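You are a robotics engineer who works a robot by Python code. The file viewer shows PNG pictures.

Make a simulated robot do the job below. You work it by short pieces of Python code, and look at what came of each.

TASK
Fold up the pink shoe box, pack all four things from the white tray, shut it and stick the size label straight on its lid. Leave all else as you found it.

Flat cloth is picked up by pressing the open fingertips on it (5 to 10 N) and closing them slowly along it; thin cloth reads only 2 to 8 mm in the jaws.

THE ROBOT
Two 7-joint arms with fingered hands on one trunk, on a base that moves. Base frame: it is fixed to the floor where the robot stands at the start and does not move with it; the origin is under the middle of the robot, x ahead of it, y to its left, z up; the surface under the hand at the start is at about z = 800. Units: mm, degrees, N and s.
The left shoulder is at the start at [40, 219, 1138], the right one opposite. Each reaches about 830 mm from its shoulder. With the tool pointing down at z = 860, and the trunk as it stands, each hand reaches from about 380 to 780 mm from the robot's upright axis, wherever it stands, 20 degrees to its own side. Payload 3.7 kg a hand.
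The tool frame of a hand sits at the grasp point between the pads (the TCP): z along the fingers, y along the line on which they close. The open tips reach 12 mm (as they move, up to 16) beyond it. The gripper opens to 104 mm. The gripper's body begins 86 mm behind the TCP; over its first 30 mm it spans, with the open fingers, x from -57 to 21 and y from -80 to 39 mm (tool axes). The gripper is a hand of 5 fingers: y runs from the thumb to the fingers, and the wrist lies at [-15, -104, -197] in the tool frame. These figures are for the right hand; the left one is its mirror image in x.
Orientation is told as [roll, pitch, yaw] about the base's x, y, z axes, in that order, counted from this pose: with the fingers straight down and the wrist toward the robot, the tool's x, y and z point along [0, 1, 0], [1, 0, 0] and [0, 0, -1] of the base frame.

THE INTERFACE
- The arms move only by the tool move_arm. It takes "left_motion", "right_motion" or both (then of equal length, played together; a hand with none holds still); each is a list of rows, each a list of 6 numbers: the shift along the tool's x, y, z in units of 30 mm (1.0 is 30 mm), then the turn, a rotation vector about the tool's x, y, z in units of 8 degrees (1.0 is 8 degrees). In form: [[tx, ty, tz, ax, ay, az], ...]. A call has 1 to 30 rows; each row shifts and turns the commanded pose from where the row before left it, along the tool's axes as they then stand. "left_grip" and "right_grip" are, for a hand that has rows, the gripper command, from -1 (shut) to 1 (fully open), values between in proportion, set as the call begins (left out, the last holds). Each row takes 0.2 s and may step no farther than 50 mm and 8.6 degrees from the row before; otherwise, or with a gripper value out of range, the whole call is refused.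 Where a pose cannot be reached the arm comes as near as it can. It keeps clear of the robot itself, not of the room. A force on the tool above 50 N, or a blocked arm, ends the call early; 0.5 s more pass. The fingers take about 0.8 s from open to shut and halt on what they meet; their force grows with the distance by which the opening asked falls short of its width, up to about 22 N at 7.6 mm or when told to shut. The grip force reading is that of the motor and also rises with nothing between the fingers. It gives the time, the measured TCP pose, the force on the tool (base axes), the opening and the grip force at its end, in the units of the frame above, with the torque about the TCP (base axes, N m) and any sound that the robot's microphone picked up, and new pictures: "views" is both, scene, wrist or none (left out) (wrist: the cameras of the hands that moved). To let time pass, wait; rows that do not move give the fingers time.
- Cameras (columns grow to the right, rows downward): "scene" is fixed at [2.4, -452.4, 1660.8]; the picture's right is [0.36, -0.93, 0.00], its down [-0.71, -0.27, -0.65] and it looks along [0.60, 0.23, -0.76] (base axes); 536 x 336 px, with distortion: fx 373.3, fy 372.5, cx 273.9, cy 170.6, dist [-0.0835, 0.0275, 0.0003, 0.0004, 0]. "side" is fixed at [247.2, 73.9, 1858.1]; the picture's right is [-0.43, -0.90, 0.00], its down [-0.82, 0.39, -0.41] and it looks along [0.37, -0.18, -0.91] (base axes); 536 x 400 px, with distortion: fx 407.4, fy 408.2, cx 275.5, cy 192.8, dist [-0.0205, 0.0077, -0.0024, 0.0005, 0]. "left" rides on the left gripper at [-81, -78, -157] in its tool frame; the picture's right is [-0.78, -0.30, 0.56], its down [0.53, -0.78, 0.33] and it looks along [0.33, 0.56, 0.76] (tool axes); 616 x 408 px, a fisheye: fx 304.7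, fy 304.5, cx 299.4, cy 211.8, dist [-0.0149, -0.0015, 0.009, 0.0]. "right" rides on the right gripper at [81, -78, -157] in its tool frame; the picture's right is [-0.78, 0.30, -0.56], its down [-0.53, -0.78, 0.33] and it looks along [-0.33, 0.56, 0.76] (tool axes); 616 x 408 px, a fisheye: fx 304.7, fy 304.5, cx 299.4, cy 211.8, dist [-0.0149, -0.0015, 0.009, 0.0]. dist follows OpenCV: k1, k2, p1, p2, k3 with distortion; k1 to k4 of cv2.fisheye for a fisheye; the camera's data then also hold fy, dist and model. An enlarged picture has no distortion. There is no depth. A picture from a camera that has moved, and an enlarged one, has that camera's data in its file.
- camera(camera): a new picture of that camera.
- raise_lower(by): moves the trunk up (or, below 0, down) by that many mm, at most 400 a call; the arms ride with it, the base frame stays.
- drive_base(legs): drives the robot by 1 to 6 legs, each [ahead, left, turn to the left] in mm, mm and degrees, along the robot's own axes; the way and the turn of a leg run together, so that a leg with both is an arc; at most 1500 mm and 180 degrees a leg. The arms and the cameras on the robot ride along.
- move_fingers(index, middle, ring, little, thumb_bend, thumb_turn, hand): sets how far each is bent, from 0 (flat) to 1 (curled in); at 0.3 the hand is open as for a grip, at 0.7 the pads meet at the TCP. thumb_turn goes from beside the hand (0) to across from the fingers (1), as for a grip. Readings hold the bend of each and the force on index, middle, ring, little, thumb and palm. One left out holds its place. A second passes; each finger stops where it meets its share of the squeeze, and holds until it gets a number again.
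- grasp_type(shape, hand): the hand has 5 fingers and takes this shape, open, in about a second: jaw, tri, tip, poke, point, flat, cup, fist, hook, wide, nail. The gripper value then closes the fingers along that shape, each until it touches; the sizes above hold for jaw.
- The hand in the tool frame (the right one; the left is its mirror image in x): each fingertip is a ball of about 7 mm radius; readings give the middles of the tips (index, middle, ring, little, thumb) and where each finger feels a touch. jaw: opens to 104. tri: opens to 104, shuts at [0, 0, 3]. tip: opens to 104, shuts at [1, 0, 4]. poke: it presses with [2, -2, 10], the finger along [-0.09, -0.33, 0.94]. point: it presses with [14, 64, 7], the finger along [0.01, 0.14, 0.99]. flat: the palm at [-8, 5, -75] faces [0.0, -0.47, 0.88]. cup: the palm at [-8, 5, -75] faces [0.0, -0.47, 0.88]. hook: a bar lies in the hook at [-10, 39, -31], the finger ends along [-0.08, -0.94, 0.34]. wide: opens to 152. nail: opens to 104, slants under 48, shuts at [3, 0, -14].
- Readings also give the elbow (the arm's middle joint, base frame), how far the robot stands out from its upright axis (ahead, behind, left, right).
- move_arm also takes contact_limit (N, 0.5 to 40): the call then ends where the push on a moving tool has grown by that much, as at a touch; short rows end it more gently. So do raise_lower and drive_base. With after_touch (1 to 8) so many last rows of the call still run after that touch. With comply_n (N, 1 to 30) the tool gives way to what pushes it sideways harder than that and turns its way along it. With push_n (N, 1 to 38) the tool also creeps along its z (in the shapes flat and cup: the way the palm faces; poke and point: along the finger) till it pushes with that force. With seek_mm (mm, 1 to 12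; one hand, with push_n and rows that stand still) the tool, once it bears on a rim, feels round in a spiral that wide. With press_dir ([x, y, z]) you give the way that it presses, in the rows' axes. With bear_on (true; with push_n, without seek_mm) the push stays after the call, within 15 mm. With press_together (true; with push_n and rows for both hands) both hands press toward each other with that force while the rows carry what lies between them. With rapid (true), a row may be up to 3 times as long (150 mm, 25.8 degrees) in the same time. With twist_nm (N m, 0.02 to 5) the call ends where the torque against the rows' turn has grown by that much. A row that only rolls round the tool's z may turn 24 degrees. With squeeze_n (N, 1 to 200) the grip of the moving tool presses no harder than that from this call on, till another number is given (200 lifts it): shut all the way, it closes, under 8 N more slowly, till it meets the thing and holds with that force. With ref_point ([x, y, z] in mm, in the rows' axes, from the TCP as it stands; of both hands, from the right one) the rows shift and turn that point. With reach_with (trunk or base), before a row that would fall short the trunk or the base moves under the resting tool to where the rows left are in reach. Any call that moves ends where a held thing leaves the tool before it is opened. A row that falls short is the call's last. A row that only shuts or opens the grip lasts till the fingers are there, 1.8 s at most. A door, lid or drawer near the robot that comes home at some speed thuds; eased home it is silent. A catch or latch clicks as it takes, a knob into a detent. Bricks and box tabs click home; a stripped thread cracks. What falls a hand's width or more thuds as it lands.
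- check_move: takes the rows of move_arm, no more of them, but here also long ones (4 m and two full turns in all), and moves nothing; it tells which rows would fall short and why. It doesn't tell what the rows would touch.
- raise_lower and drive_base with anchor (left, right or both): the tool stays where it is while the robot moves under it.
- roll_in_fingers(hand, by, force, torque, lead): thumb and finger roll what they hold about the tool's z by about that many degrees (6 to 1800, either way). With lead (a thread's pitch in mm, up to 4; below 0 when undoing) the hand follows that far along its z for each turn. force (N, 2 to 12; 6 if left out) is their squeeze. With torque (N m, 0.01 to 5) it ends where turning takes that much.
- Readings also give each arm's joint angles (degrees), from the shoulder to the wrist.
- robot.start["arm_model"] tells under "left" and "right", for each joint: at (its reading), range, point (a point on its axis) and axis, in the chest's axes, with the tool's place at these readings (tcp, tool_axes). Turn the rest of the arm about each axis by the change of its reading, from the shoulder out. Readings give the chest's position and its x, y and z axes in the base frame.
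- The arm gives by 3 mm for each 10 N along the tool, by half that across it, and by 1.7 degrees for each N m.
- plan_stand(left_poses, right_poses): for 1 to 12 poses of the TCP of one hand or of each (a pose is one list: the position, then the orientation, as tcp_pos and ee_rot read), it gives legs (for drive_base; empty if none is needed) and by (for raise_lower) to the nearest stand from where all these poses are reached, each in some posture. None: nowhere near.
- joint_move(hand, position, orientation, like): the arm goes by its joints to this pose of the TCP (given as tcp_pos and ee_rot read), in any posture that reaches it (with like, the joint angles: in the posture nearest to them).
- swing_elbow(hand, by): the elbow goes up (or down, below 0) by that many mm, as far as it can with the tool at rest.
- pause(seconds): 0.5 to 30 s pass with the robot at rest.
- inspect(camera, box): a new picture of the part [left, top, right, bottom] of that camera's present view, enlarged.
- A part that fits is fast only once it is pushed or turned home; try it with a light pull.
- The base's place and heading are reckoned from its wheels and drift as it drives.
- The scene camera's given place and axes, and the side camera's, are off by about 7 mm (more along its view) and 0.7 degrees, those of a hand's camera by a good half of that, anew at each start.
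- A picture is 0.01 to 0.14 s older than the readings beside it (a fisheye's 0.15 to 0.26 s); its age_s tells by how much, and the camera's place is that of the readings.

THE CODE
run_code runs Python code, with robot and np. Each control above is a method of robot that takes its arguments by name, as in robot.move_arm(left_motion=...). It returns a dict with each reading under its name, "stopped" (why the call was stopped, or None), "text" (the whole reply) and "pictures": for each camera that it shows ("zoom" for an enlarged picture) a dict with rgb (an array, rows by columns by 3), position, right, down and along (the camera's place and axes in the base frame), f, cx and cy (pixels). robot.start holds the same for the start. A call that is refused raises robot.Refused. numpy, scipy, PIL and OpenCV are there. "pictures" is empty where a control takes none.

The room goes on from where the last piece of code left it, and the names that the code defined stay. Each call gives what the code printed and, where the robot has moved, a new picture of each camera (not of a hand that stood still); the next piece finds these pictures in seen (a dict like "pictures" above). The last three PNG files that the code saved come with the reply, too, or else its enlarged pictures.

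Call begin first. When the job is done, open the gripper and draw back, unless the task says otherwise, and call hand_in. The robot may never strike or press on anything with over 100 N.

Request:
begin()

```text
The code runs in /workdir/runs/start0.
clock: 0.0
left_tcp_pos: [354.6, -69.5, 1089.0]
left_ee_rot: [0.1, 0.1, 0.1]
left_force: [-0.3, 0.5, 0.9]
left_torque: [-0.01, -0.01, 0.01]
left_opening: 103.6
left_gripper_force: 0.1
left_shape: jaw
left_bend: [0.3, 0.3, 0.3, 0.3, 0.3, 0.97]
left_finger forces: [0.1, 0.0, 0.0, 0.0, 0.0, 0.0]
left_fingertips: [[-6.2, 58.5, 2.9], [10.4, 58.9, 3.7], [28.5, 60.4, 0.1], [42.8, 56.6, -19.1], [0.1, -59.1, 1.8]]
left_joint angles: [108.6, 4.4, -75.3, 112.3, 77.3, -108.6, 103.5]
left_elbow: [339.0, 222.5, 1244.4]
right_tcp_pos: [305.4, -396.3, 1034.7]
right_ee_rot: [0.0, 0.1, 0.0]
right_force: [-0.6, 0.8, 0.6]
right_torque: [0.01, 0.02, -0.01]
right_opening: 103.9
right_gripper_force: 0.1
right_shape: jaw
right_bend: [0.3, 0.3, 0.3, 0.3, 0.3, 0.97]
right_finger forces: [0.1, 0.0, 0.0, 0.0, 0.0, 0.0]
right_fingertips: [[5.7, 58.6, 2.4], [-11.4, 59.2, 4.7], [-28.2, 58.8, 0.2], [-43.6, 56.3, -18.2], [0.8, -58.5, 2.4]]
right_joint angles: [-9.1, 64.7, 53.1, 136.2, 80.7, -105.2, 25.4]
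right_elbow: [33.0, -513.3, 1017.1]
trunk travel left (down, up): [-375.0, 96.0]
robot x, y, heading: [0.5, -0.3, 0.2]
stands out: [430.0, 360.0, 290.0, 587.0]
chest position: [1.3, -3.0, 1137.6]
chest axes: [[1.0, 0.0, -0.0008], [0.0, 1.0, 0.0022], [0.0008, -0.0022, 1.0]]
at 0 s; pictures: scene, right, left, side
```

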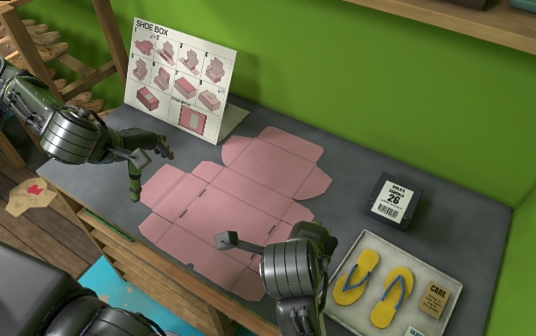

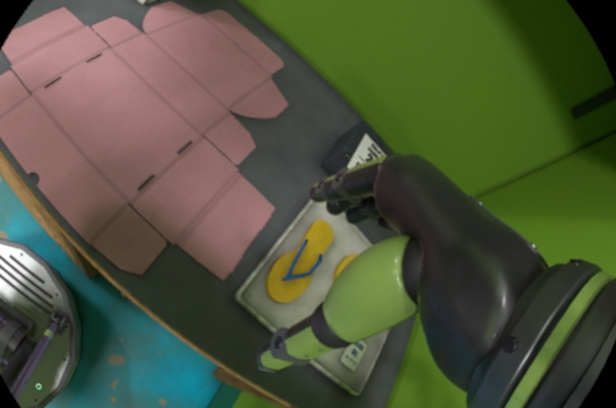

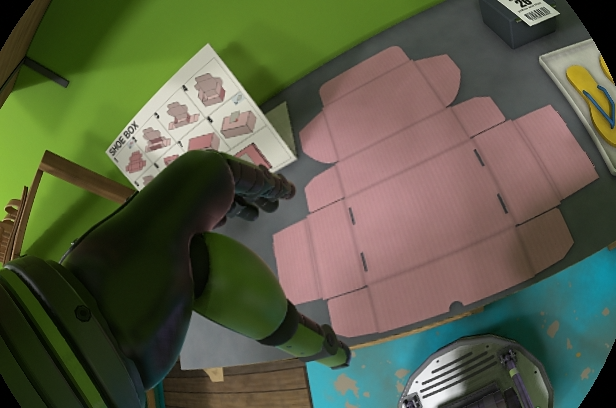

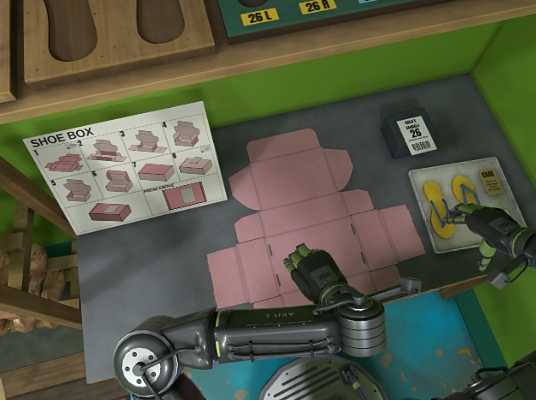

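```python
from PIL import Image
import cv2
def save(p,name):
    Image.fromarray(p['rgb'] if isinstance(p,dict) else p).save(name)
print(robot.start.keys())
print({k:v for k,v in robot.start['pictures']['left'].items() if k!='rgb'})
print(robot.start['arm_model'])
r=robot.inspect(camera='side',box=[15,90,240,245]); save(r['pictures']['zoom'],'a.png'); print(r['pictures']['zoom']['rgb'].shape)
r=robot.inspect(camera='scene',box=[115,10,255,150]); save(r['pictures']['zoom'],'b.png')
r=robot.inspect(camera='scene',box=[320,160,500,336]); save(r['pictures']['zoom'],'c.png')
```

```text
dict_keys(['stopped', 'text', 'clock', 'left_tcp_pos', 'left_ee_rot', 'left_force', 'left_torque', 'left_opening', 'left_gripper_force', 'left_shape', 'left_bend', 'left_finger forces', 'left_fingertips', 'left_joint angles', 'left_elbow', 'right_tcp_pos', 'right_ee_rot', 'right_force', 'right_torque', 'right_opening', 'right_gripper_force', 'right_shape', 'right_bend', 'right_finger forces', 'right_fingertips', 'right_joint angles', 'right_elbow', 'trunk travel left (down, up)', 'robot x, y, heading', 'stands out', 'chest position', 'chest axes', 'pictures', 'arm_model'])
{'position': array([ 276.4, -150.7, 1247.7]), 'right': array([-0.299 , -0.7744, -0.5576]), 'down': array([-0.7778,  0.5363, -0.3276]), 'along': array([ 0.5528,  0.3358, -0.7627]), 'f': 304.7, 'cx': 299.4, 'cy': 211.8, 'fy': 304.5, 'dist': array([-0.0149, -0.0015,  0.009 ,  0.    ]), 'model': 'fisheye', 'age_s': 0.208}
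{'left': {'at': [108.6, 4.39, -75.3, 112.32, 77.31, -108.63, 103.47], 'range': [[-66.0, 170.0], [-23.0, 147.0], [-147.0, 147.0], [2.0, 144.0], [-164.0, 164.0], [-115.0, 115.0], [-172.0, 172.0]], 'point': [[39.1, 153.1, 0.3], [39.1, 221.6, 0.1], [129.0, 229.0, 30.5], [338.6, 226.8, 106.5], [321.4, 134.6, 126.2], [247.9, -48.7, 151.1], [281.0, -48.9, 107.2]], 'axis': [[0.0, -1.0, 0.0022], [-0.3197, 0.0021, 0.9475], [-0.9447, -0.0772, -0.3186], [0.3276, -0.255, -0.9097], [0.369, 0.921, -0.1253], [-0.7765, 0.2314, -0.5861], [-0.6019, 0.0028, 0.7986]], 'slides': [False, False, False, False, False, False, False], 'tcp': [352.4, -64.4, -46.1], 'tool_axes': [[0.0004, 1.0, -0.0033], [1.0, -0.0004, 0.0001], [0.0001, -0.0033, -1.0]]}, 'right': {'at': [-9.13, 64.72, 53.11, 136.17, 80.65, -105.16, 25.44], 'range': [[-66.0, 170.0], [-23.0, 147.0], [-147.0, 147.0], [2.0, 144.0], [-164.0, 164.0], [-115.0, 115.0], [-172.0, 172.0]], 'point': [[39.1, -148.2, 0.9], [39.1, -216.7, 1.1], [32.7, -302.8, -38.9], [31.9, -510.6, -119.7], [91.5, -488.9, -47.9], [198.7, -405.8, 97.9], [231.8, -406.0, 54.0]], 'axis': [[0.0, -1.0, 0.0022], [-0.9874, 0.0003, 0.1579], [-0.0675, -0.9051, -0.4198], [-0.7041, -0.2549, 0.6628], [0.5382, 0.4173, 0.7322], [0.3428, -0.9021, 0.2622], [0.6024, -0.0031, -0.7982]], 'slides': [False, False, False, False, False, False, False], 'tcp': [303.3, -391.6, -99.3], 'tool_axes': [[0.0002, 1.0, -0.0038], [1.0, -0.0002, 0.0008], [0.0008, -0.0038, -1.0]]}}
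(396, 536, 3)
at 0 s; pictures: a.png, b.png, c.png
```

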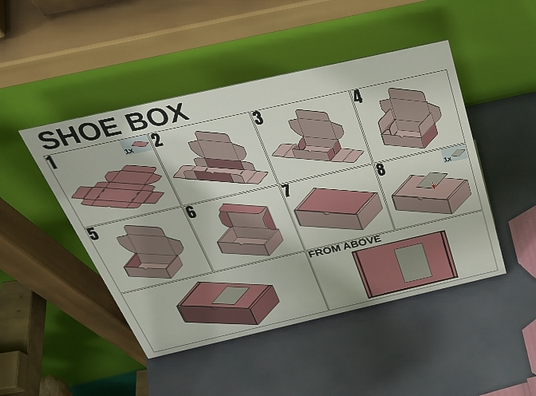

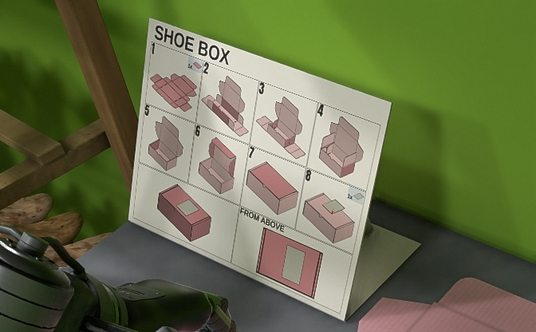

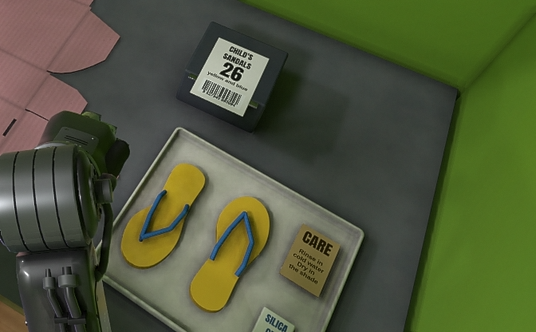

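```python
def zoom(cam,box,name=None):
    r=robot.inspect(camera=cam,box=box); p=r['pictures']['zoom']
    if name: save(p,name)
    return p
def grid(ims,cols,name):
    ims=[i['rgb'] if isinstance(i,dict) else i for i in ims]
    h=max(i.shape[0] for i in ims); w=max(i.shape[1] for i in ims)
    rows=(len(ims)+cols-1)//cols
    G=np.zeros((rows*h,cols*w,3),np.uint8)
    for k,i in enumerate(ims):
        G[(k//cols)*h:(k//cols)*h+i.shape[0],(k%cols)*w:(k%cols)*w+i.shape[1]]=i
    save(G,name)
ims=[zoom('side',b) for b in ([25,130,125,190],[115,112,215,172],[55,160,145,210],[130,142,220,192])]
grid(ims,2,'a.png')
ims=[zoom('side',b) for b in ([80,190,150,232],[140,172,220,218])]
grid(ims,2,'b.png')
```

```text
at 0 s; pictures: a.png, b.png
```

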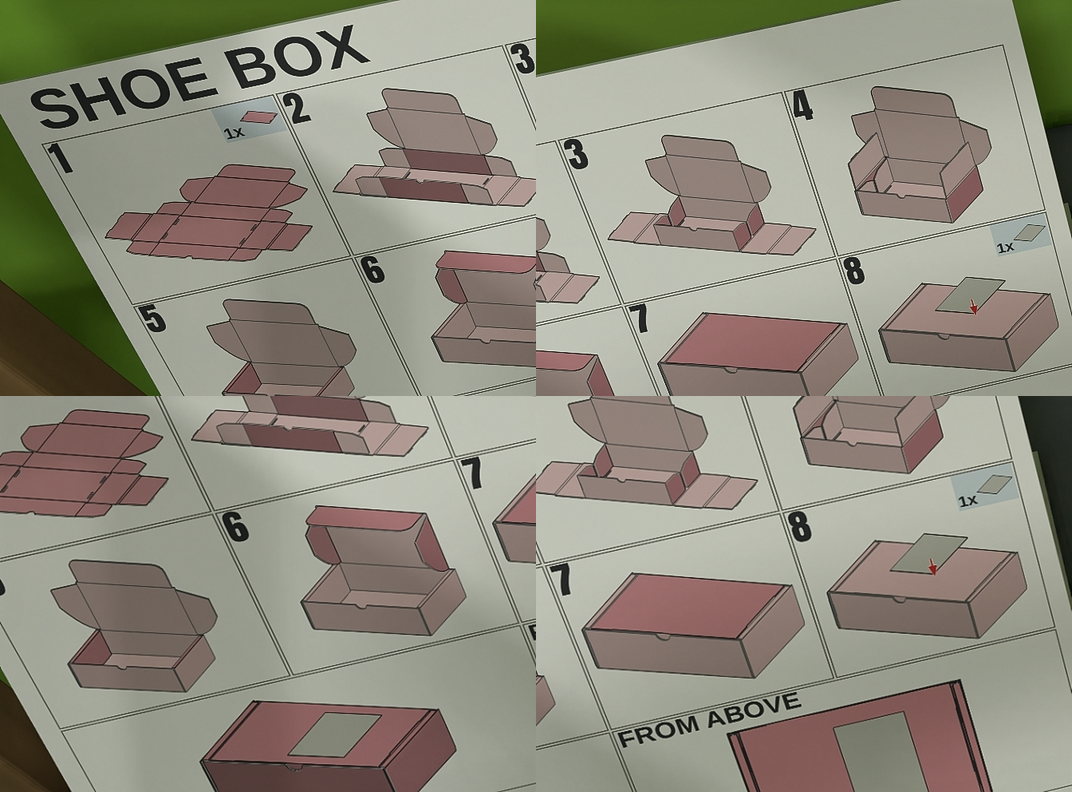

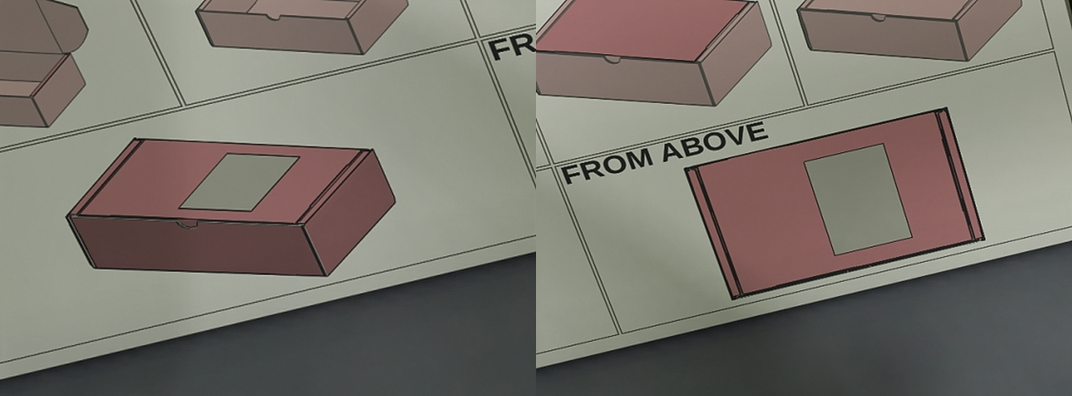

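```python
lib = r'''
import numpy as np, cv2
from PIL import Image, ImageDraw
from scipy.spatial.transform import Rotation as Rot
np.set_printoptions(precision=1,suppress=True,linewidth=160)
R0=np.array([[0,1,0],[1,0,0],[0,0,-1.]]).T
def RM(e): return Rot.from_euler('xyz',e,degrees=True).as_matrix()@R0
def EU(R): return Rot.from_matrix(R@R0.T).as_euler('xyz',degrees=True)
def A(x): return np.array(x,float)
def unit(v): v=A(v); return v/np.linalg.norm(v)
def camR(p): return np.array([p['right'],p['down'],p['along']],float)
def KK(p): return np.array([[p['f'],0,p['cx']],[0,p.get('fy',p['f']),p['cy']],[0,0,1.]])
def proj(p,P):
    P=np.atleast_2d(A(P)); c=(P-A(p['position']))@camR(p).T
    d=p.get('dist',None)
    if d is None: 
        return (c/c[:,2:])@KK(p).T[:,:2]
    if p.get('model')=='fisheye':
        r=np.hypot(c[:,0],c[:,1]); th=np.arctan2(r,c[:,2]); k=A(d)
        td=th*(1+k[0]*th**2+k[1]*th**4+k[2]*th**6+k[3]*th**8)
        s=td/np.maximum(r,1e-9)
        return np.stack([p['cx']+p['f']*c[:,0]*s,p['cy']+p.get('fy',p['f'])*c[:,1]*s],1)
    return cv2.projectPoints(c.reshape(-1,1,3),np.zeros(3),np.zeros(3),KK(p),A(d))[0].reshape(-1,2)
def ray(p,uv):
    uv=np.atleast_2d(A(uv)); d=p.get('dist',None)
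    x=(uv[:,0]-p['cx'])/p['f']; y=(uv[:,1]-p['cy'])/p.get('fy',p['f'])
    if d is None: c=np.stack([x,y,np.ones_like(x)],1)
    elif p.get('model')=='fisheye':
        td=np.hypot(x,y); th=td.copy(); k=A(d)
        for i in range(30): th=td/(1+k[0]*th**2+k[1]*th**4+k[2]*th**6+k[3]*th**8)
        s=np.sin(th)/np.maximum(td,1e-9); c=np.stack([x*s,y*s,np.cos(th)],1)
    else:
        n=cv2.undistortPoints(uv.reshape(-1,1,2),KK(p),A(d)).reshape(-1,2); c=np.c_[n,np.ones(len(n))]
    v=c@camR(p); return v/np.linalg.norm(v,axis=1,keepdims=True)
def onz(p,uv,z):
    v=ray(p,uv); o=A(p['position']); t=(z-o[2])/v[:,2]; return o+v*t[:,None]
def onplane(p,uv,P0,n):
    v=ray(p,uv); o=A(p['position']); n=A(n); t=((A(P0)-o)@n)/(v@n); return o+v*t[:,None]
def tri(obs):
    M=np.zeros((3,3)); b=np.zeros(3); L=[]
    for p,uv in obs:
        v=ray(p,uv)[0]; o=A(p['position']); Q=np.eye(3)-np.outer(v,v); M+=Q; b+=Q@o; L.append((Q,o))
    X=np.linalg.solve(M,b); return X,np.array([np.linalg.norm(Q@(X-o)) for Q,o in L])
def ortho(p,x0,x1,y0,y1,z,s=2.0,gridmm=50):
    xs=np.arange(x1,x0,-1/s); ys=np.arange(y1,y0,-1/s)
    Y,X=np.meshgrid(ys,xs); P=np.stack([X.ravel(),Y.ravel(),np.full(X.size,z)],1)
    uv=proj(p,P).astype(np.float32).reshape(X.shape+(2,))
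    im=cv2.remap(p['rgb'],uv[...,0],uv[...,1],cv2.INTER_CUBIC)
    if gridmm:
        im=im.copy()
        for x in np.arange(np.ceil(x0/gridmm)*gridmm,x1,gridmm):
            r=int(round((x1-x)*s)); im[r:r+1,::4]=(255,255,0); cv2.putText(im,'%d'%x,(2,r-2),0,0.4,(255,255,255),1)
        for y in np.arange(np.ceil(y0/gridmm)*gridmm,y1,gridmm):
            c=int(round((y1-y)*s)); im[::4,c:c+1]=(255,255,0); cv2.putText(im,'%d'%y,(c+2,12),0,0.4,(255,255,255),1)
    return im
'''
open('lib.py','w').write(lib); exec(lib)
S=robot.start['pictures']
save(ortho(S['left'],280,850,-480,220,800,1.5),'a.png')
save(ortho(S['right'],280,850,-480,220,800,1.5),'b.png')
save(ortho(S['side'],280,900,-750,400,800,1.0),'c.png')
```

```text
at 0 s; pictures: a.png, b.png, c.png
```

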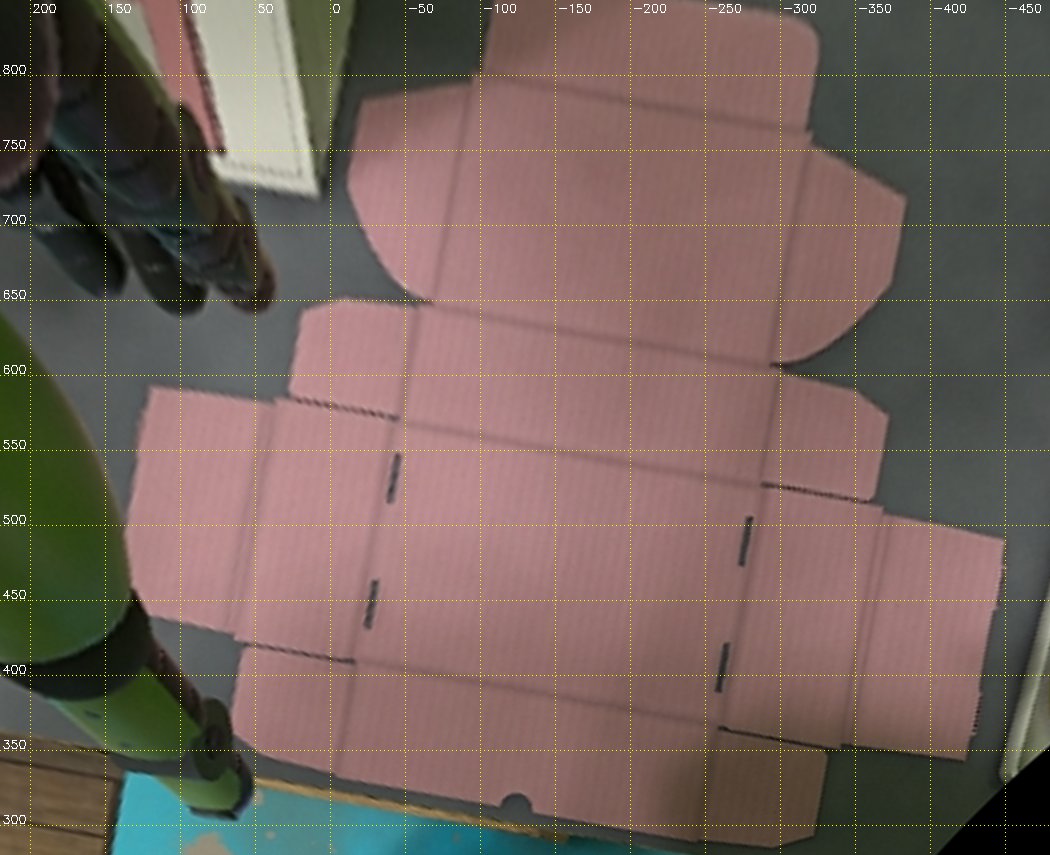

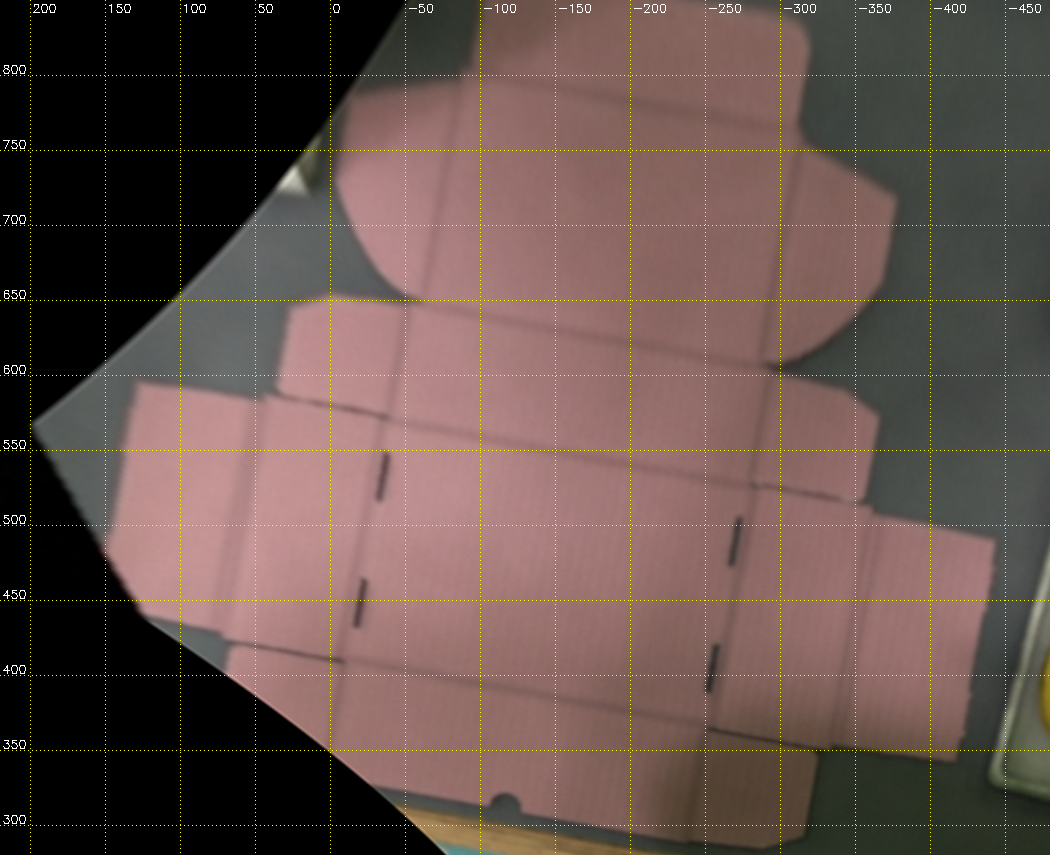

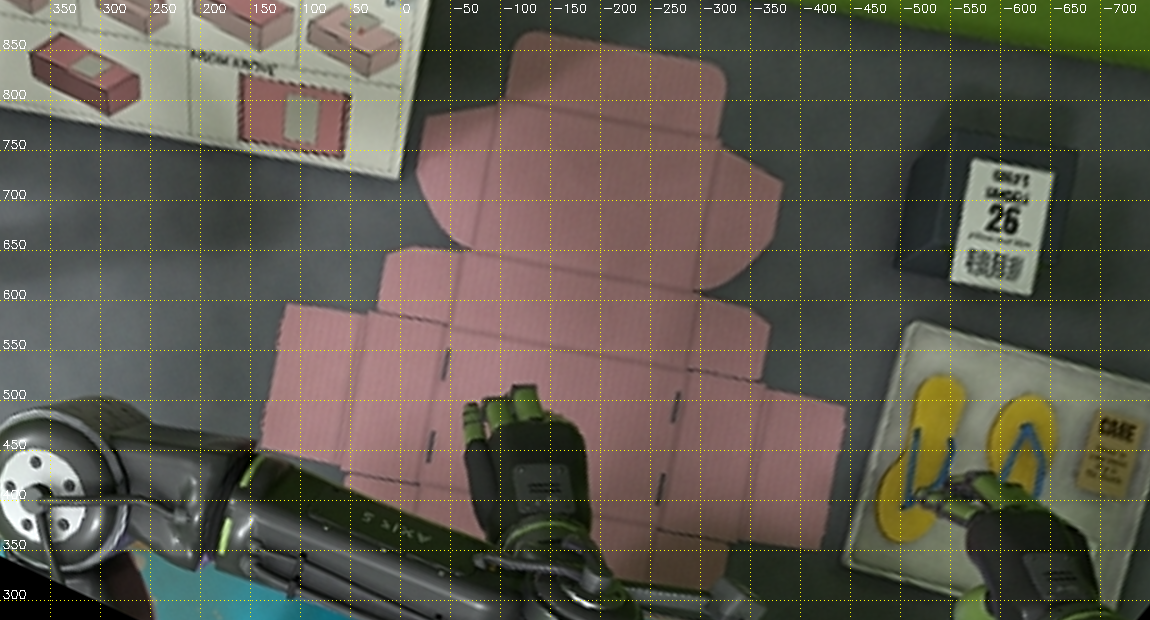

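```python
ims=[zoom('left',b) for b in ([440,80,616,230],[260,180,400,345],[290,35,470,180],[380,190,590,340])]
grid(ims,2,'a.png')
ims=[zoom('right',b) for b in ([120,130,290,290],[0,130,170,290],[310,110,410,200],[230,180,400,400])]
grid(ims,2,'b.png')
ims=[zoom('side',b) for b in ([370,95,450,170],[400,150,530,260],[195,200,300,320],[330,180,440,300])]
grid(ims,2,'c.png')
```

```text
at 0 s; pictures: a.png, b.png, c.png
```

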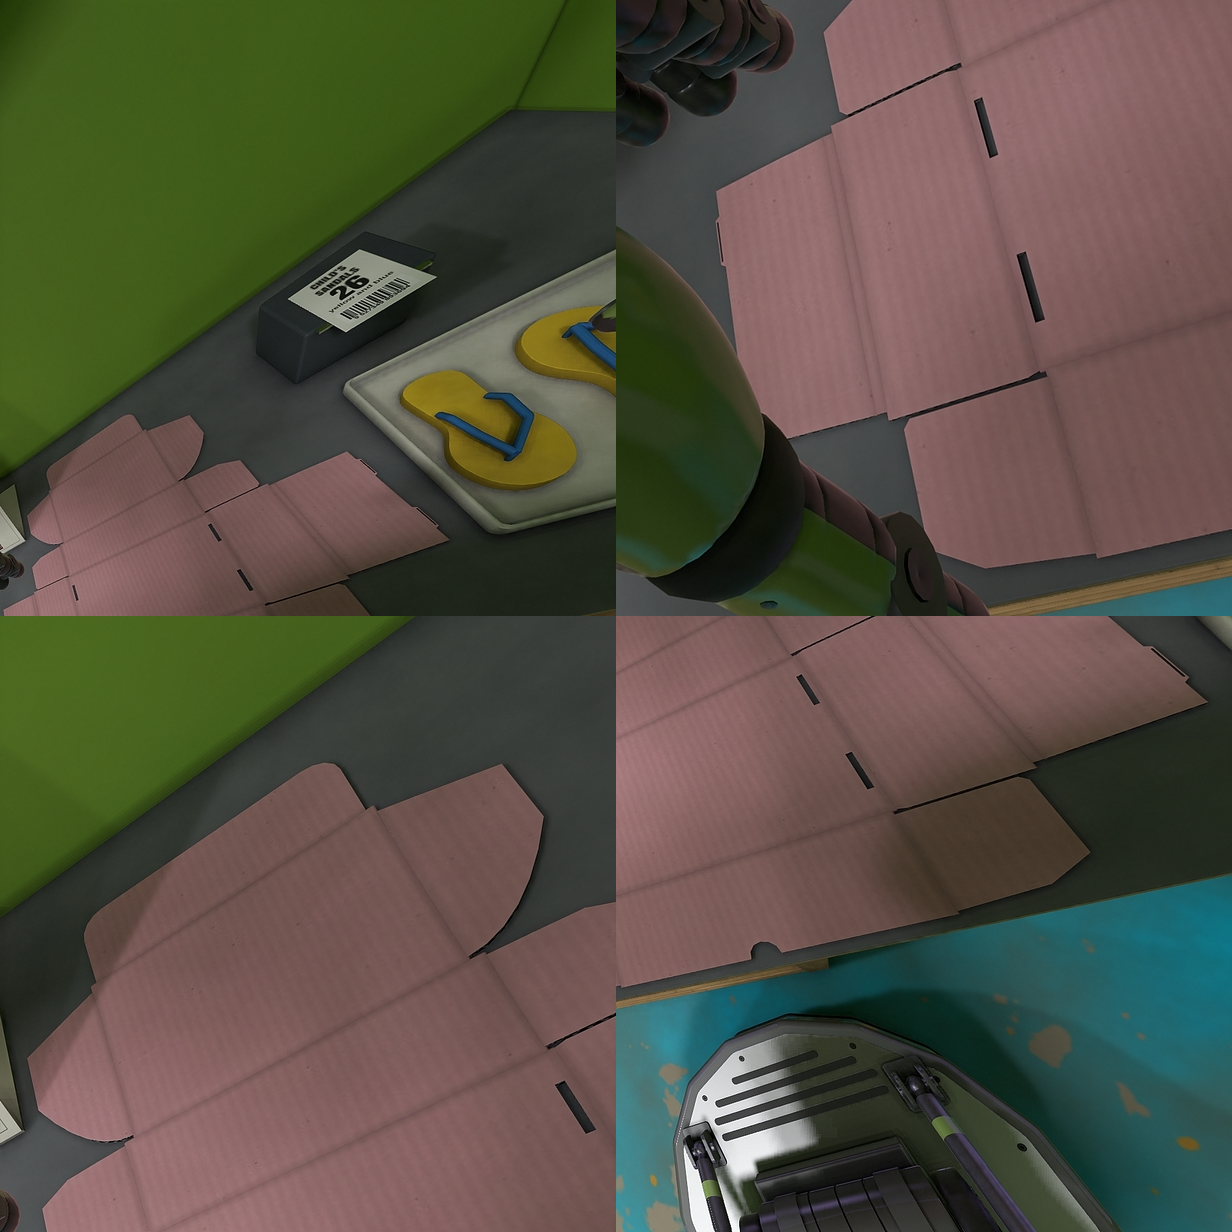

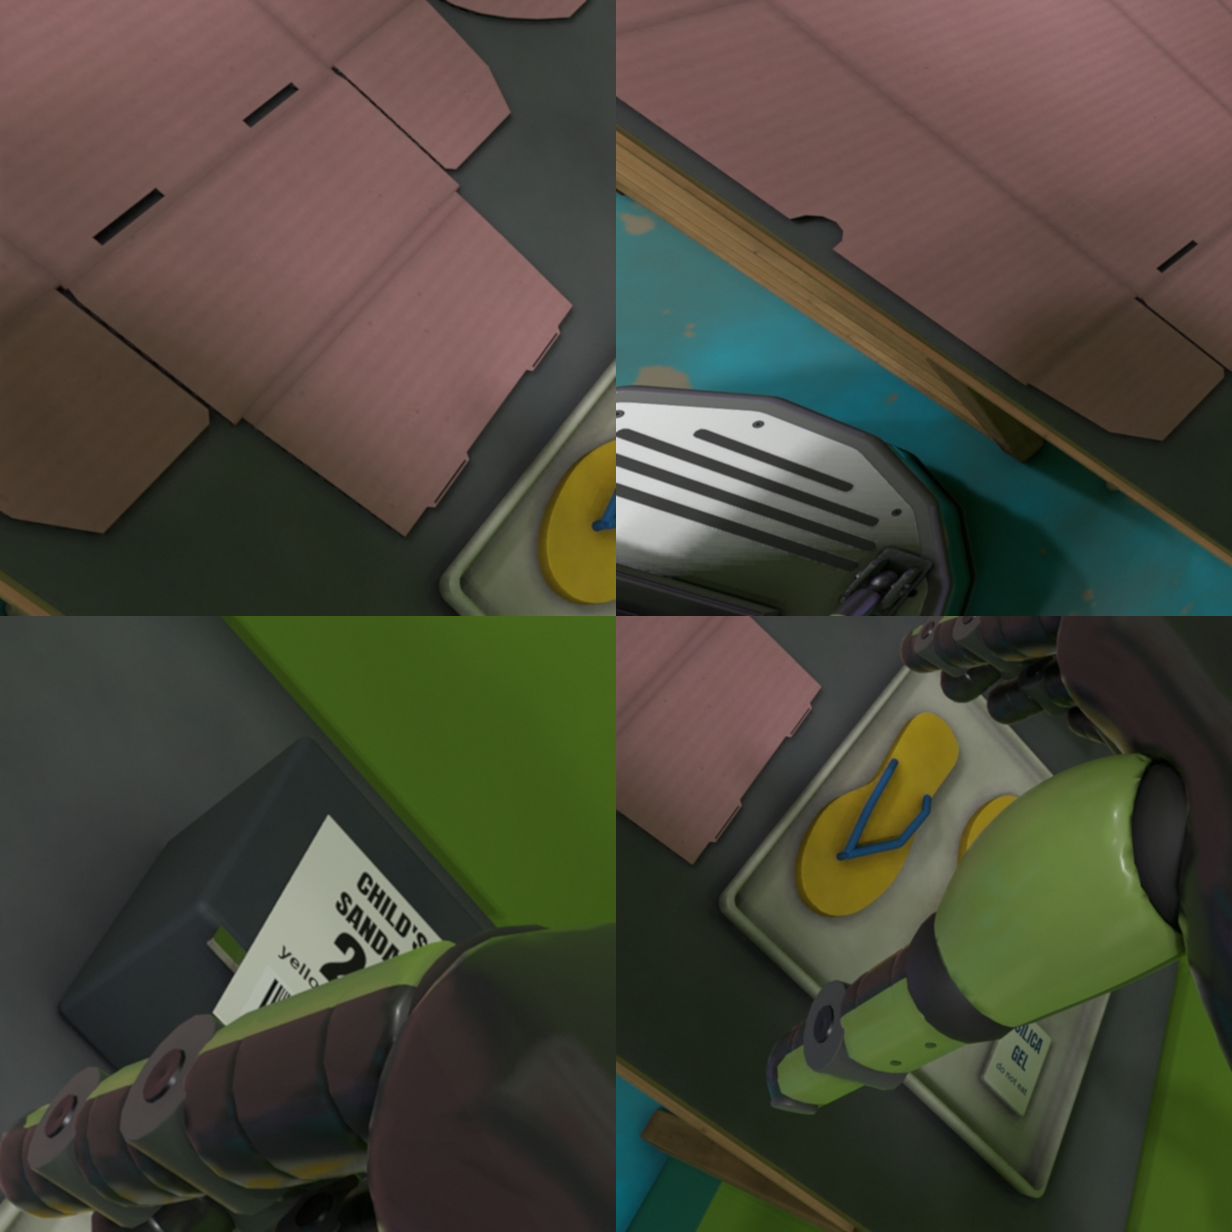

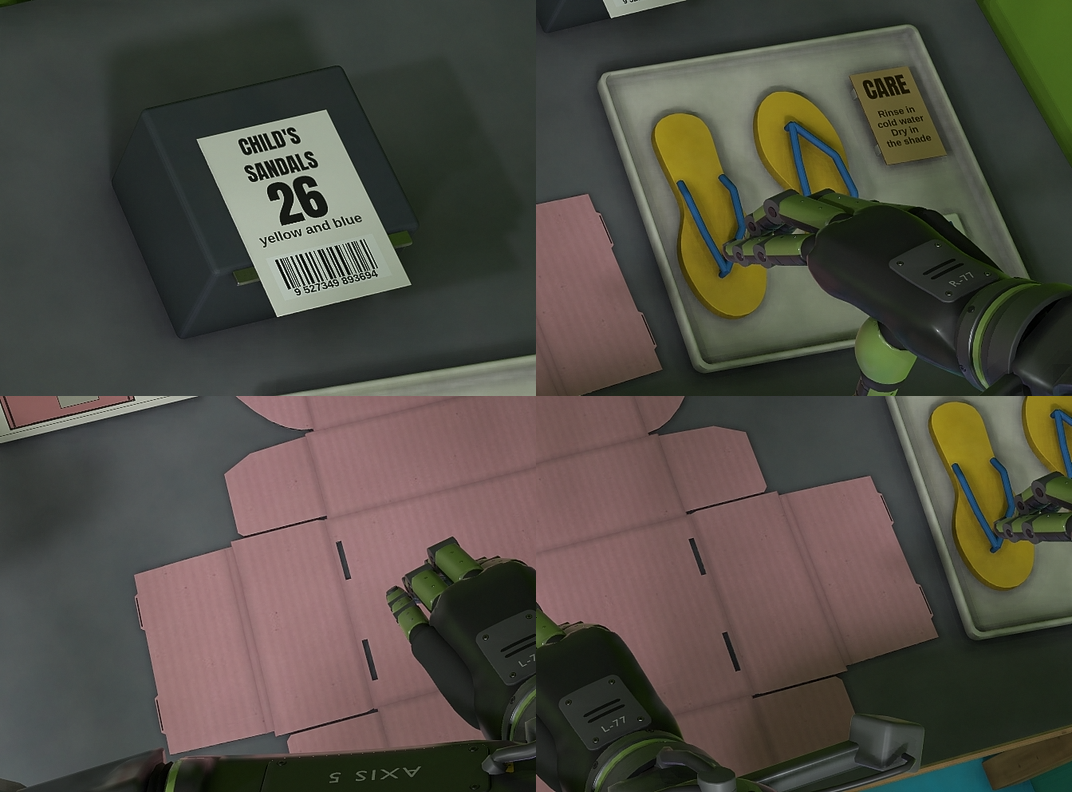

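```python
import time
lib2 = r'''
ST=dict(robot.start) if 'ST' not in globals() else ST
def upd(r):
    for k,v in r.items():
        if k not in('pictures',): ST[k]=v
    return r
def pose(h): return A(ST[h+'_tcp_pos']),RM(ST[h+'_ee_rot'])
def tips(h):
    p,R=pose(h); return p+A(ST[h+'_fingertips'])@R.T
def rows_from(p,R,wps):
    rows=[]
    for q,Q in wps:
        rows.append(list(R.T@(A(q)-p)/30)+list(np.degrees(Rot.from_matrix(R.T@Q).as_rotvec())/8)); p,R=A(q),Q
    return [[float(x) for x in r] for r in rows]
def nsteps(p,R,q,Q,step,astep):
    return max(1,int(np.ceil(max(np.linalg.norm(A(q)-p)/step,np.degrees(Rot.from_matrix(R.T@Q).magnitude())/astep))))
def interp(p,R,q,Q,n):
    rv=Rot.from_matrix(R.T@Q).as_rotvec()
    return [(p+(A(q)-p)*k/n,R@Rot.from_rotvec(rv*k/n).as_matrix()) for k in range(1,n+1)]
def brief(h,r=None):
    print(h,'pos',A(ST[h+'_tcp_pos']),'rot',A(ST[h+'_ee_rot']),'F',A(ST[h+'_force']),'ff',A(ST[h+'_finger forces']),'open',ST[h+'_opening'])
def extra(r):
    if r.get('stopped'): print('STOPPED:',r['stopped'])
    for l in r['text'].split('\n'):
        if not l.startswith(('left_','right_','clock','trunk travel','robot x','stands out','chest ')) and l.strip() and not l.startswith('at '): print('  >',l)
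'''
open('lib2.py','w').write(lib2); exec(lib2)
for sh in ['nail','point','poke','flat','hook','tip']:
    r=upd(robot.grasp_type(shape=sh,hand='left'))
    print(sh,r['left_bend'],r['left_fingertips'],r['left_opening'])
print(r['text'])
```

```text
nail [0.31, 0.9, 0.92, 0.92, 0.3, 0.97] [[-0.3, 58.1, 3.2], [8.2, -3.5, -42.5], [25.2, -8.2, -50.6], [35.9, -10.4, -55.7], [0.1, -59.1, 1.8]] 103.3
point [0.28, 0.97, 0.97, 0.96, 0.9, 0.59] [[-13.4, 61.2, 2.2], [10.6, -7.6, -52.3], [25.0, -11.0, -56.5], [37.4, -11.0, -60.4], [-17.8, 38.3, -23.2]] 0.2
poke [0.67, 0.92, 0.92, 0.93, 1.0, 0.95] [[-0.7, 5.9, 5.0], [9.0, -3.2, -45.2], [25.4, -6.6, -50.7], [37.9, -8.3, -57.2], [-9.8, 1.1, -37.5]] 0.2
flat [0.03, 0.04, 0.04, 0.11, 0.76, 0.25] [[-11.3, 92.3, -18.6], [11.1, 100.5, -14.3], [31.8, 92.9, -20.1], [56.6, 69.9, -30.4], [-42.8, 54.0, -47.4]] 0.2
hook [0.58, 0.51, 0.53, 0.63, 0.76, 0.14] [[-7.6, 34.2, -15.9], [11.3, 38.0, -9.4], [29.2, 35.7, -13.7], [48.1, 23.8, -29.9], [-47.3, 50.1, -42.3]] 40.0
tip [0.31, 0.91, 0.92, 0.93, 0.32, 0.9] [[-0.3, 58.4, 2.1], [8.5, -3.6, -45.0], [24.8, -6.5, -50.5], [37.8, -6.6, -56.9], [-6.1, -54.2, 3.3]] 92.8
clock: 6.8
left_tcp_pos: [354.2, -69.4, 1089.3]
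left_ee_rot: [0.1, 0.1, 0.1]
left_force: [-0.3, -0.1, 0.0]
left_torque: [0.01, 0.02, 0.0]
left_opening: 92.8
left_gripper_force: 0.2
left_shape: tip
left_bend: [0.31, 0.91, 0.92, 0.93, 0.32, 0.9]
left_finger forces: [0.0, 0.0, 0.0, 0.1, 0.1, 0.0]
left_fingertips: [[-0.3, 58.4, 2.1], [8.5, -3.6, -45.0], [24.8, -6.5, -50.5], [37.8, -6.6, -56.9], [-6.1, -54.2, 3.3]]
left_joint angles: [108.6, 4.4, -75.3, 112.3, 77.4, -108.7, 103.4]
left_elbow: [338.0, 224.5, 1245.6]
right_tcp_pos: [305.8, -396.5, 1034.5]
right_ee_rot: [0.1, 0.2, 0.0]
right_force: [0.2, -0.1, 0.0]
right_torque: [-0.01, -0.02, -0.01]
right_opening: 103.9
right_gripper_force: 0.0
right_shape: jaw
right_bend: [0.3, 0.3, 0.3, 0.3, 0.3, 0.97]
right_finger forces: [0.1, 0.0, 0.0, 0.0, 0.0, 0.1]
right_fingertips: [[5.7, 58.6, 2.4], [-11.4, 59.2, 4.7], [-28.2, 58.8, 0.2], [-43.6, 56.3, -18.2], [0.8, -58.5, 2.4]]
right_joint angles: [-9.1, 64.7, 53.0, 136.1, 80.6, -105.1, 25.4]
right_elbow: [33.0, -513.3, 1017.1]
trunk travel left (down, up): [-375.0, 96.0]
robot x, y, heading: [0.5, -0.3, 0.2]
stands out: [420.0, 360.0, 290.0, 587.0]
chest position: [1.2, -3.0, 1137.6]
chest axes: [[1.0, 0.0, -0.0007], [0.0, 1.0, 0.0022], [0.0007, -0.0022, 1.0]]
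at 7 s; pictures: scene, left, side
```

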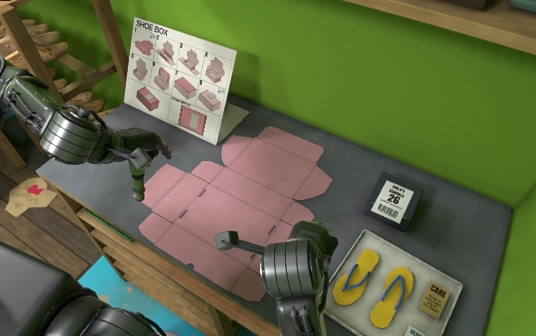

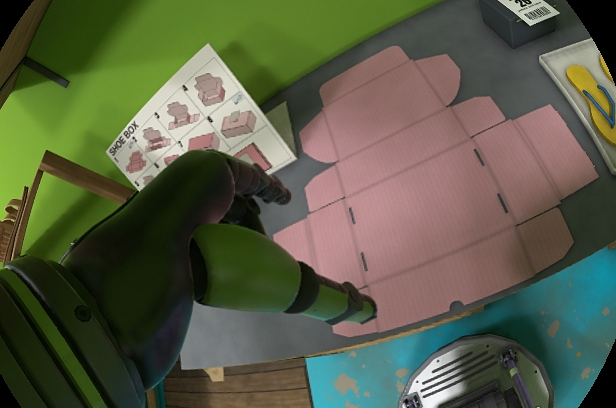

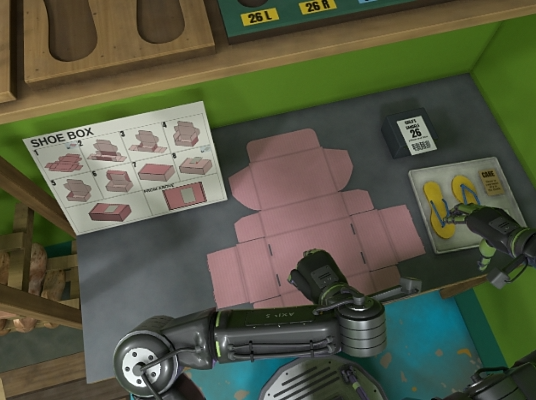

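```python
lib3 = r'''
def mv(L=None,R=None,step=35,astep=8,n=None,quiet=False,hold=0,start=None,**kw):
    """L,R: list of (pos,Rmat) waypoints (base frame) or a single one. Same number of waypoints if both."""
    W={}
    for h,w in (('left',L),('right',R)):
        if w is None: continue
        if isinstance(w,tuple): w=[w]
        W[h]=w
    m=len(next(iter(W.values())))
    cur={h:(start[h] if start and h in start else pose(h)) for h in W}; st=dict(cur); seq={h:[] for h in W}
    for i in range(m):
        tg={h:(A(W[h][i][0]) if W[h][i][0] is not None else cur[h][0], W[h][i][1] if W[h][i][1] is not None else cur[h][1]) for h in W}
        k=n or max(nsteps(*cur[h],*tg[h],step,astep) for h in W)
        for h in W: seq[h]+=interp(*cur[h],*tg[h],k); cur[h]=tg[h]
    rows={h:rows_from(*st[h],seq[h])+[[0.]*6]*hold for h in W}
    N=len(next(iter(rows.values())))
    for i in range(0,N,30):
        a={h+'_motion':rows[h][i:i+30] for h in W}
        r=upd(robot.move_arm(**a,**kw))
        extra(r)
        if r.get('stopped'): break
    if not quiet:
        for h in W:
            brief(h); e=pose(h)[0]-cur[h][0]
            if np.linalg.norm(e)>2: print('   off',e)
    return r
def chk(h,wps,start=None):
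    if isinstance(wps,tuple): wps=[wps]
    r=robot.check_move(**{h+'_motion':rows_from(*(start or pose(h)),wps)}); print(r['text']); return r
def shot(c): return robot.camera(camera=c)['pictures'][c]
'''
open('lib3.py','w').write(lib3); exec(lib3)
upd(robot.grasp_type(shape='jaw',hand='left'))
mv(L=([400,150,1060],RM([0,0,-20])),R=([380,-300,1060],RM([0,0,10])))
print(ST['left_joint angles'],ST['right_joint angles'])
r=upd(robot.drive_base(legs=[[-65,-55,-10]])); print(r['text'])
```

```text
> left joints allow a turn about the tool's z of: [210.0, -150.0]
  > right joints allow a turn about the tool's z of: [140.0, -200.0]
left pos [ 398.7  151.  1063.3] rot [ -0.2   0.  -20.1] F [0.  0.4 0.5] ff [0.1 0.1 0.  0.1 0.  0. ] open 100.8
   off [-1.3  1.   3.3]
right pos [ 376.  -298.1 1062.7] rot [ 0.  -0.3 10.2] F [-0.1  0.6  0.4] ff [0.  0.1 0.  0.  0.  0. ] open 103.5
   off [-4.   1.9  2.7]
[100.5, 56.5, -73.8, 130.6, 80.5, -83.5, 55.4] [-9.4, 99.8, 33.1, 131.7, 90.1, -70.8, 39.1]
clock: 12.5
left_tcp_pos: [350.5, 29.1, 1062.9]
left_ee_rot: [-0.1, 0.0, -30.4]
left_force: [-0.6, 0.7, 0.8]
left_torque: [-0.03, -0.01, -0.04]
left_opening: 100.8
left_gripper_force: 0.1
left_shape: jaw
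left_bend: [0.32, 0.3, 0.3, 0.34, 0.33, 0.97]
left_finger forces: [0.1, 0.1, 0.0, 0.0, 0.1, 0.0]
left_fingertips: [[-6.2, 58.5, 1.9], [11.1, 59.0, 3.8], [26.6, 59.8, -0.1], [41.8, 53.4, -17.2], [-0.3, -60.4, 2.4]]
left_joint angles: [100.5, 56.5, -73.8, 130.6, 80.5, -83.6, 55.3]
left_elbow: [239.0, 377.8, 1177.3]
right_tcp_pos: [249.4, -410.7, 1062.5]
right_ee_rot: [-0.2, -0.4, -0.1]
right_force: [-0.3, 0.8, -0.6]
right_torque: [-0.01, 0.01, 0.0]
right_opening: 103.5
right_gripper_force: 0.0
right_shape: jaw
right_bend: [0.3, 0.3, 0.3, 0.3, 0.3, 0.97]
right_finger forces: [0.0, 0.0, 0.0, 0.0, 0.0, 0.0]
right_fingertips: [[5.7, 58.6, 2.4], [-11.4, 59.2, 4.7], [-28.2, 58.8, 0.2], [-43.6, 56.3, -18.2], [0.8, -58.5, 2.4]]
right_joint angles: [-9.6, 99.8, 33.0, 131.5, 90.1, -70.7, 39.0]
right_elbow: [-94.9, -580.4, 1198.4]
trunk travel left (down, up): [-376.0, 96.0]
robot x, y, heading: [-67.7, -45.1, -10.3]
stands out: [477.0, 360.0, 540.0, 603.0]
chest position: [-69.3, -49.5, 1137.5]
chest axes: [[0.984, -0.1781, -0.0003], [0.1781, 0.984, 0.001], [0.0002, -0.001, 1.0]]
at 12 s; pictures: scene, right, left, side
```

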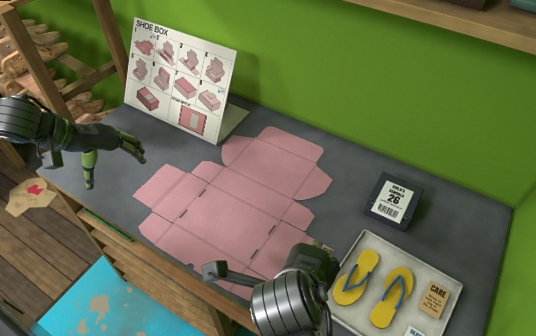

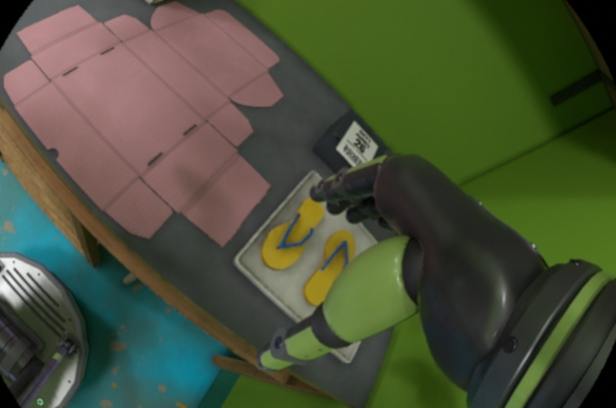

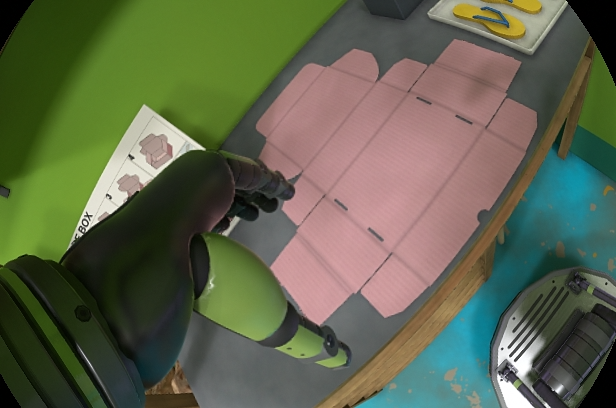

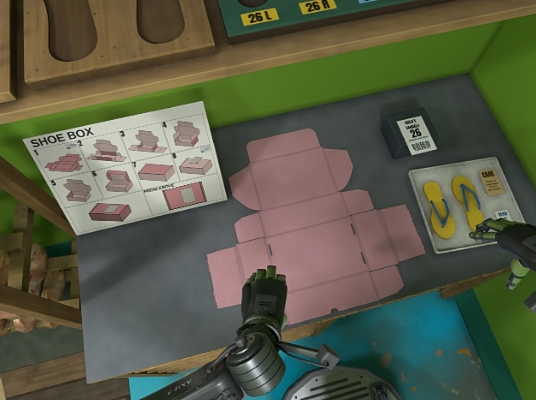

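```python
def extra(r):
    if r.get('stopped'): print('STOPPED:',r['stopped'])
    for l in r['text'].split('\n'):
        if not l.startswith(('left_','right_','clock','trunk travel','robot x','stands out','chest ','left joints allow','right joints allow')) and l.strip() and not l.startswith('at '): print('  >',l)
CAL=[]
def grab(h):
    upd(robot.pause(seconds=0.5))
    r=upd(robot.camera(camera=h)); p=r['pictures'][h]; CAL.append((h,p,pose(h))); return p
grab('left'); grab('right')
ims=[]
for P,e in [([420,20,1000],[0,0,-10]),([400,-60,980],[0,0,-60]),([500,60,1020],[0,10,-70]),([420,-130,1050],[0,0,10]),([430,30,960],[-20,10,-40]),([380,100,1050],[0,0,-30])]:
    mv(L=(P,RM(e))); ims.append(grab('left'))
grid(ims,3,'a.png')
ims=[]
for P,e in [([380,-330,1000],[0,0,-10]),([400,-260,980],[0,0,40]),([440,-380,1020],[0,10,50]),([420,-200,1050],[0,0,-30]),([390,-330,960],[20,10,20]),([330,-400,1050],[0,0,10])]:
    mv(R=(P,RM(e))); ims.append(grab('right'))
grid(ims,3,'b.png')
```

```text
left pos [420.1  21.2 999.7] rot [ -0.1  -0.2 -10. ] F [-0.6 -0.4  1.1] ff [0.  0.  0.1 0.  0.  0. ] open 100.8
left pos [399.9 -61.4 981. ] rot [  0.2  -0.3 -60. ] F [-0.4  0.3 -0.7] ff [0. 0. 0. 0. 0. 0.] open 100.8
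left pos [ 499.1   59.4 1019.1] rot [ -0.2   9.7 -70. ] F [-0.5  1.3 -0.3] ff [0.  0.1 0.1 0.  0.1 0. ] open 100.8
left pos [ 417.3 -129.1 1050.1] rot [ 0.1  0.  10.3] F [-0.6 -0.7  0.5] ff [0.1 0.  0.1 0.  0.  0. ] open 100.8
   off [-2.7  0.9  0.1]
left pos [431.5  30.5 961.1] rot [-20.4   9.9 -40.1] F [-0.9 -0.2 -0.2] ff [0.  0.  0.  0.1 0.1 0. ] open 100.8
left pos [ 381.8   98.9 1048. ] rot [  0.2   0.2 -30. ] F [ 0.8 -0.3  0.2] ff [0.1 0.  0.  0.  0.1 0.1] open 100.8
   off [ 1.8 -1.1 -2. ]
right pos [ 381.3 -329.5  997.9] rot [-0.1 -0.3 -9.8] F [-0.7 -0.3 -0.3] ff [0.1 0.1 0.1 0.  0.  0. ] open 103.5
   off [ 1.3  0.5 -2.1]
right pos [ 400.8 -260.2  980.4] rot [ 0.4  0.3 39.8] F [ 0.1 -0.7  0.3] ff [0.  0.  0.1 0.  0.  0.1] open 103.5
right pos [ 439.  -381.5 1020. ] rot [ 0.  10.  50.2] F [ 0.  -0.2 -0.3] ff [0.1 0.  0.  0.  0.1 0.1] open 103.5
  > right hand out of reach, approached as far as the arm can: row 9 (row 9: joint 1, 2 at its end (1 is at the shoulder); short by 9.0 mm and 4.0 degrees)
right pos [ 423.  -240.9 1045.7] rot [ -1.    2.  -11.7] F [ 0.   0.3 -0.2] ff [0. 0. 0. 0. 0. 0.] open 103.5
   off [  3.  -40.9  -4.3]
right pos [ 390.3 -331.1  959.1] rot [20.2  9.8 20.1] F [ 0.3  0.2 -0.5] ff [0.  0.1 0.1 0.  0.1 0.1] open 103.5
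right pos [ 326.7 -398.9 1049.8] rot [0.2 0.  9.8] F [ 0.1 -0.7  0.7] ff [0.  0.  0.1 0.  0.  0. ] open 103.5
   off [-3.3  1.1 -0.2]
at 41 s; pictures: scene, right, left, side, a.png, b.png
```

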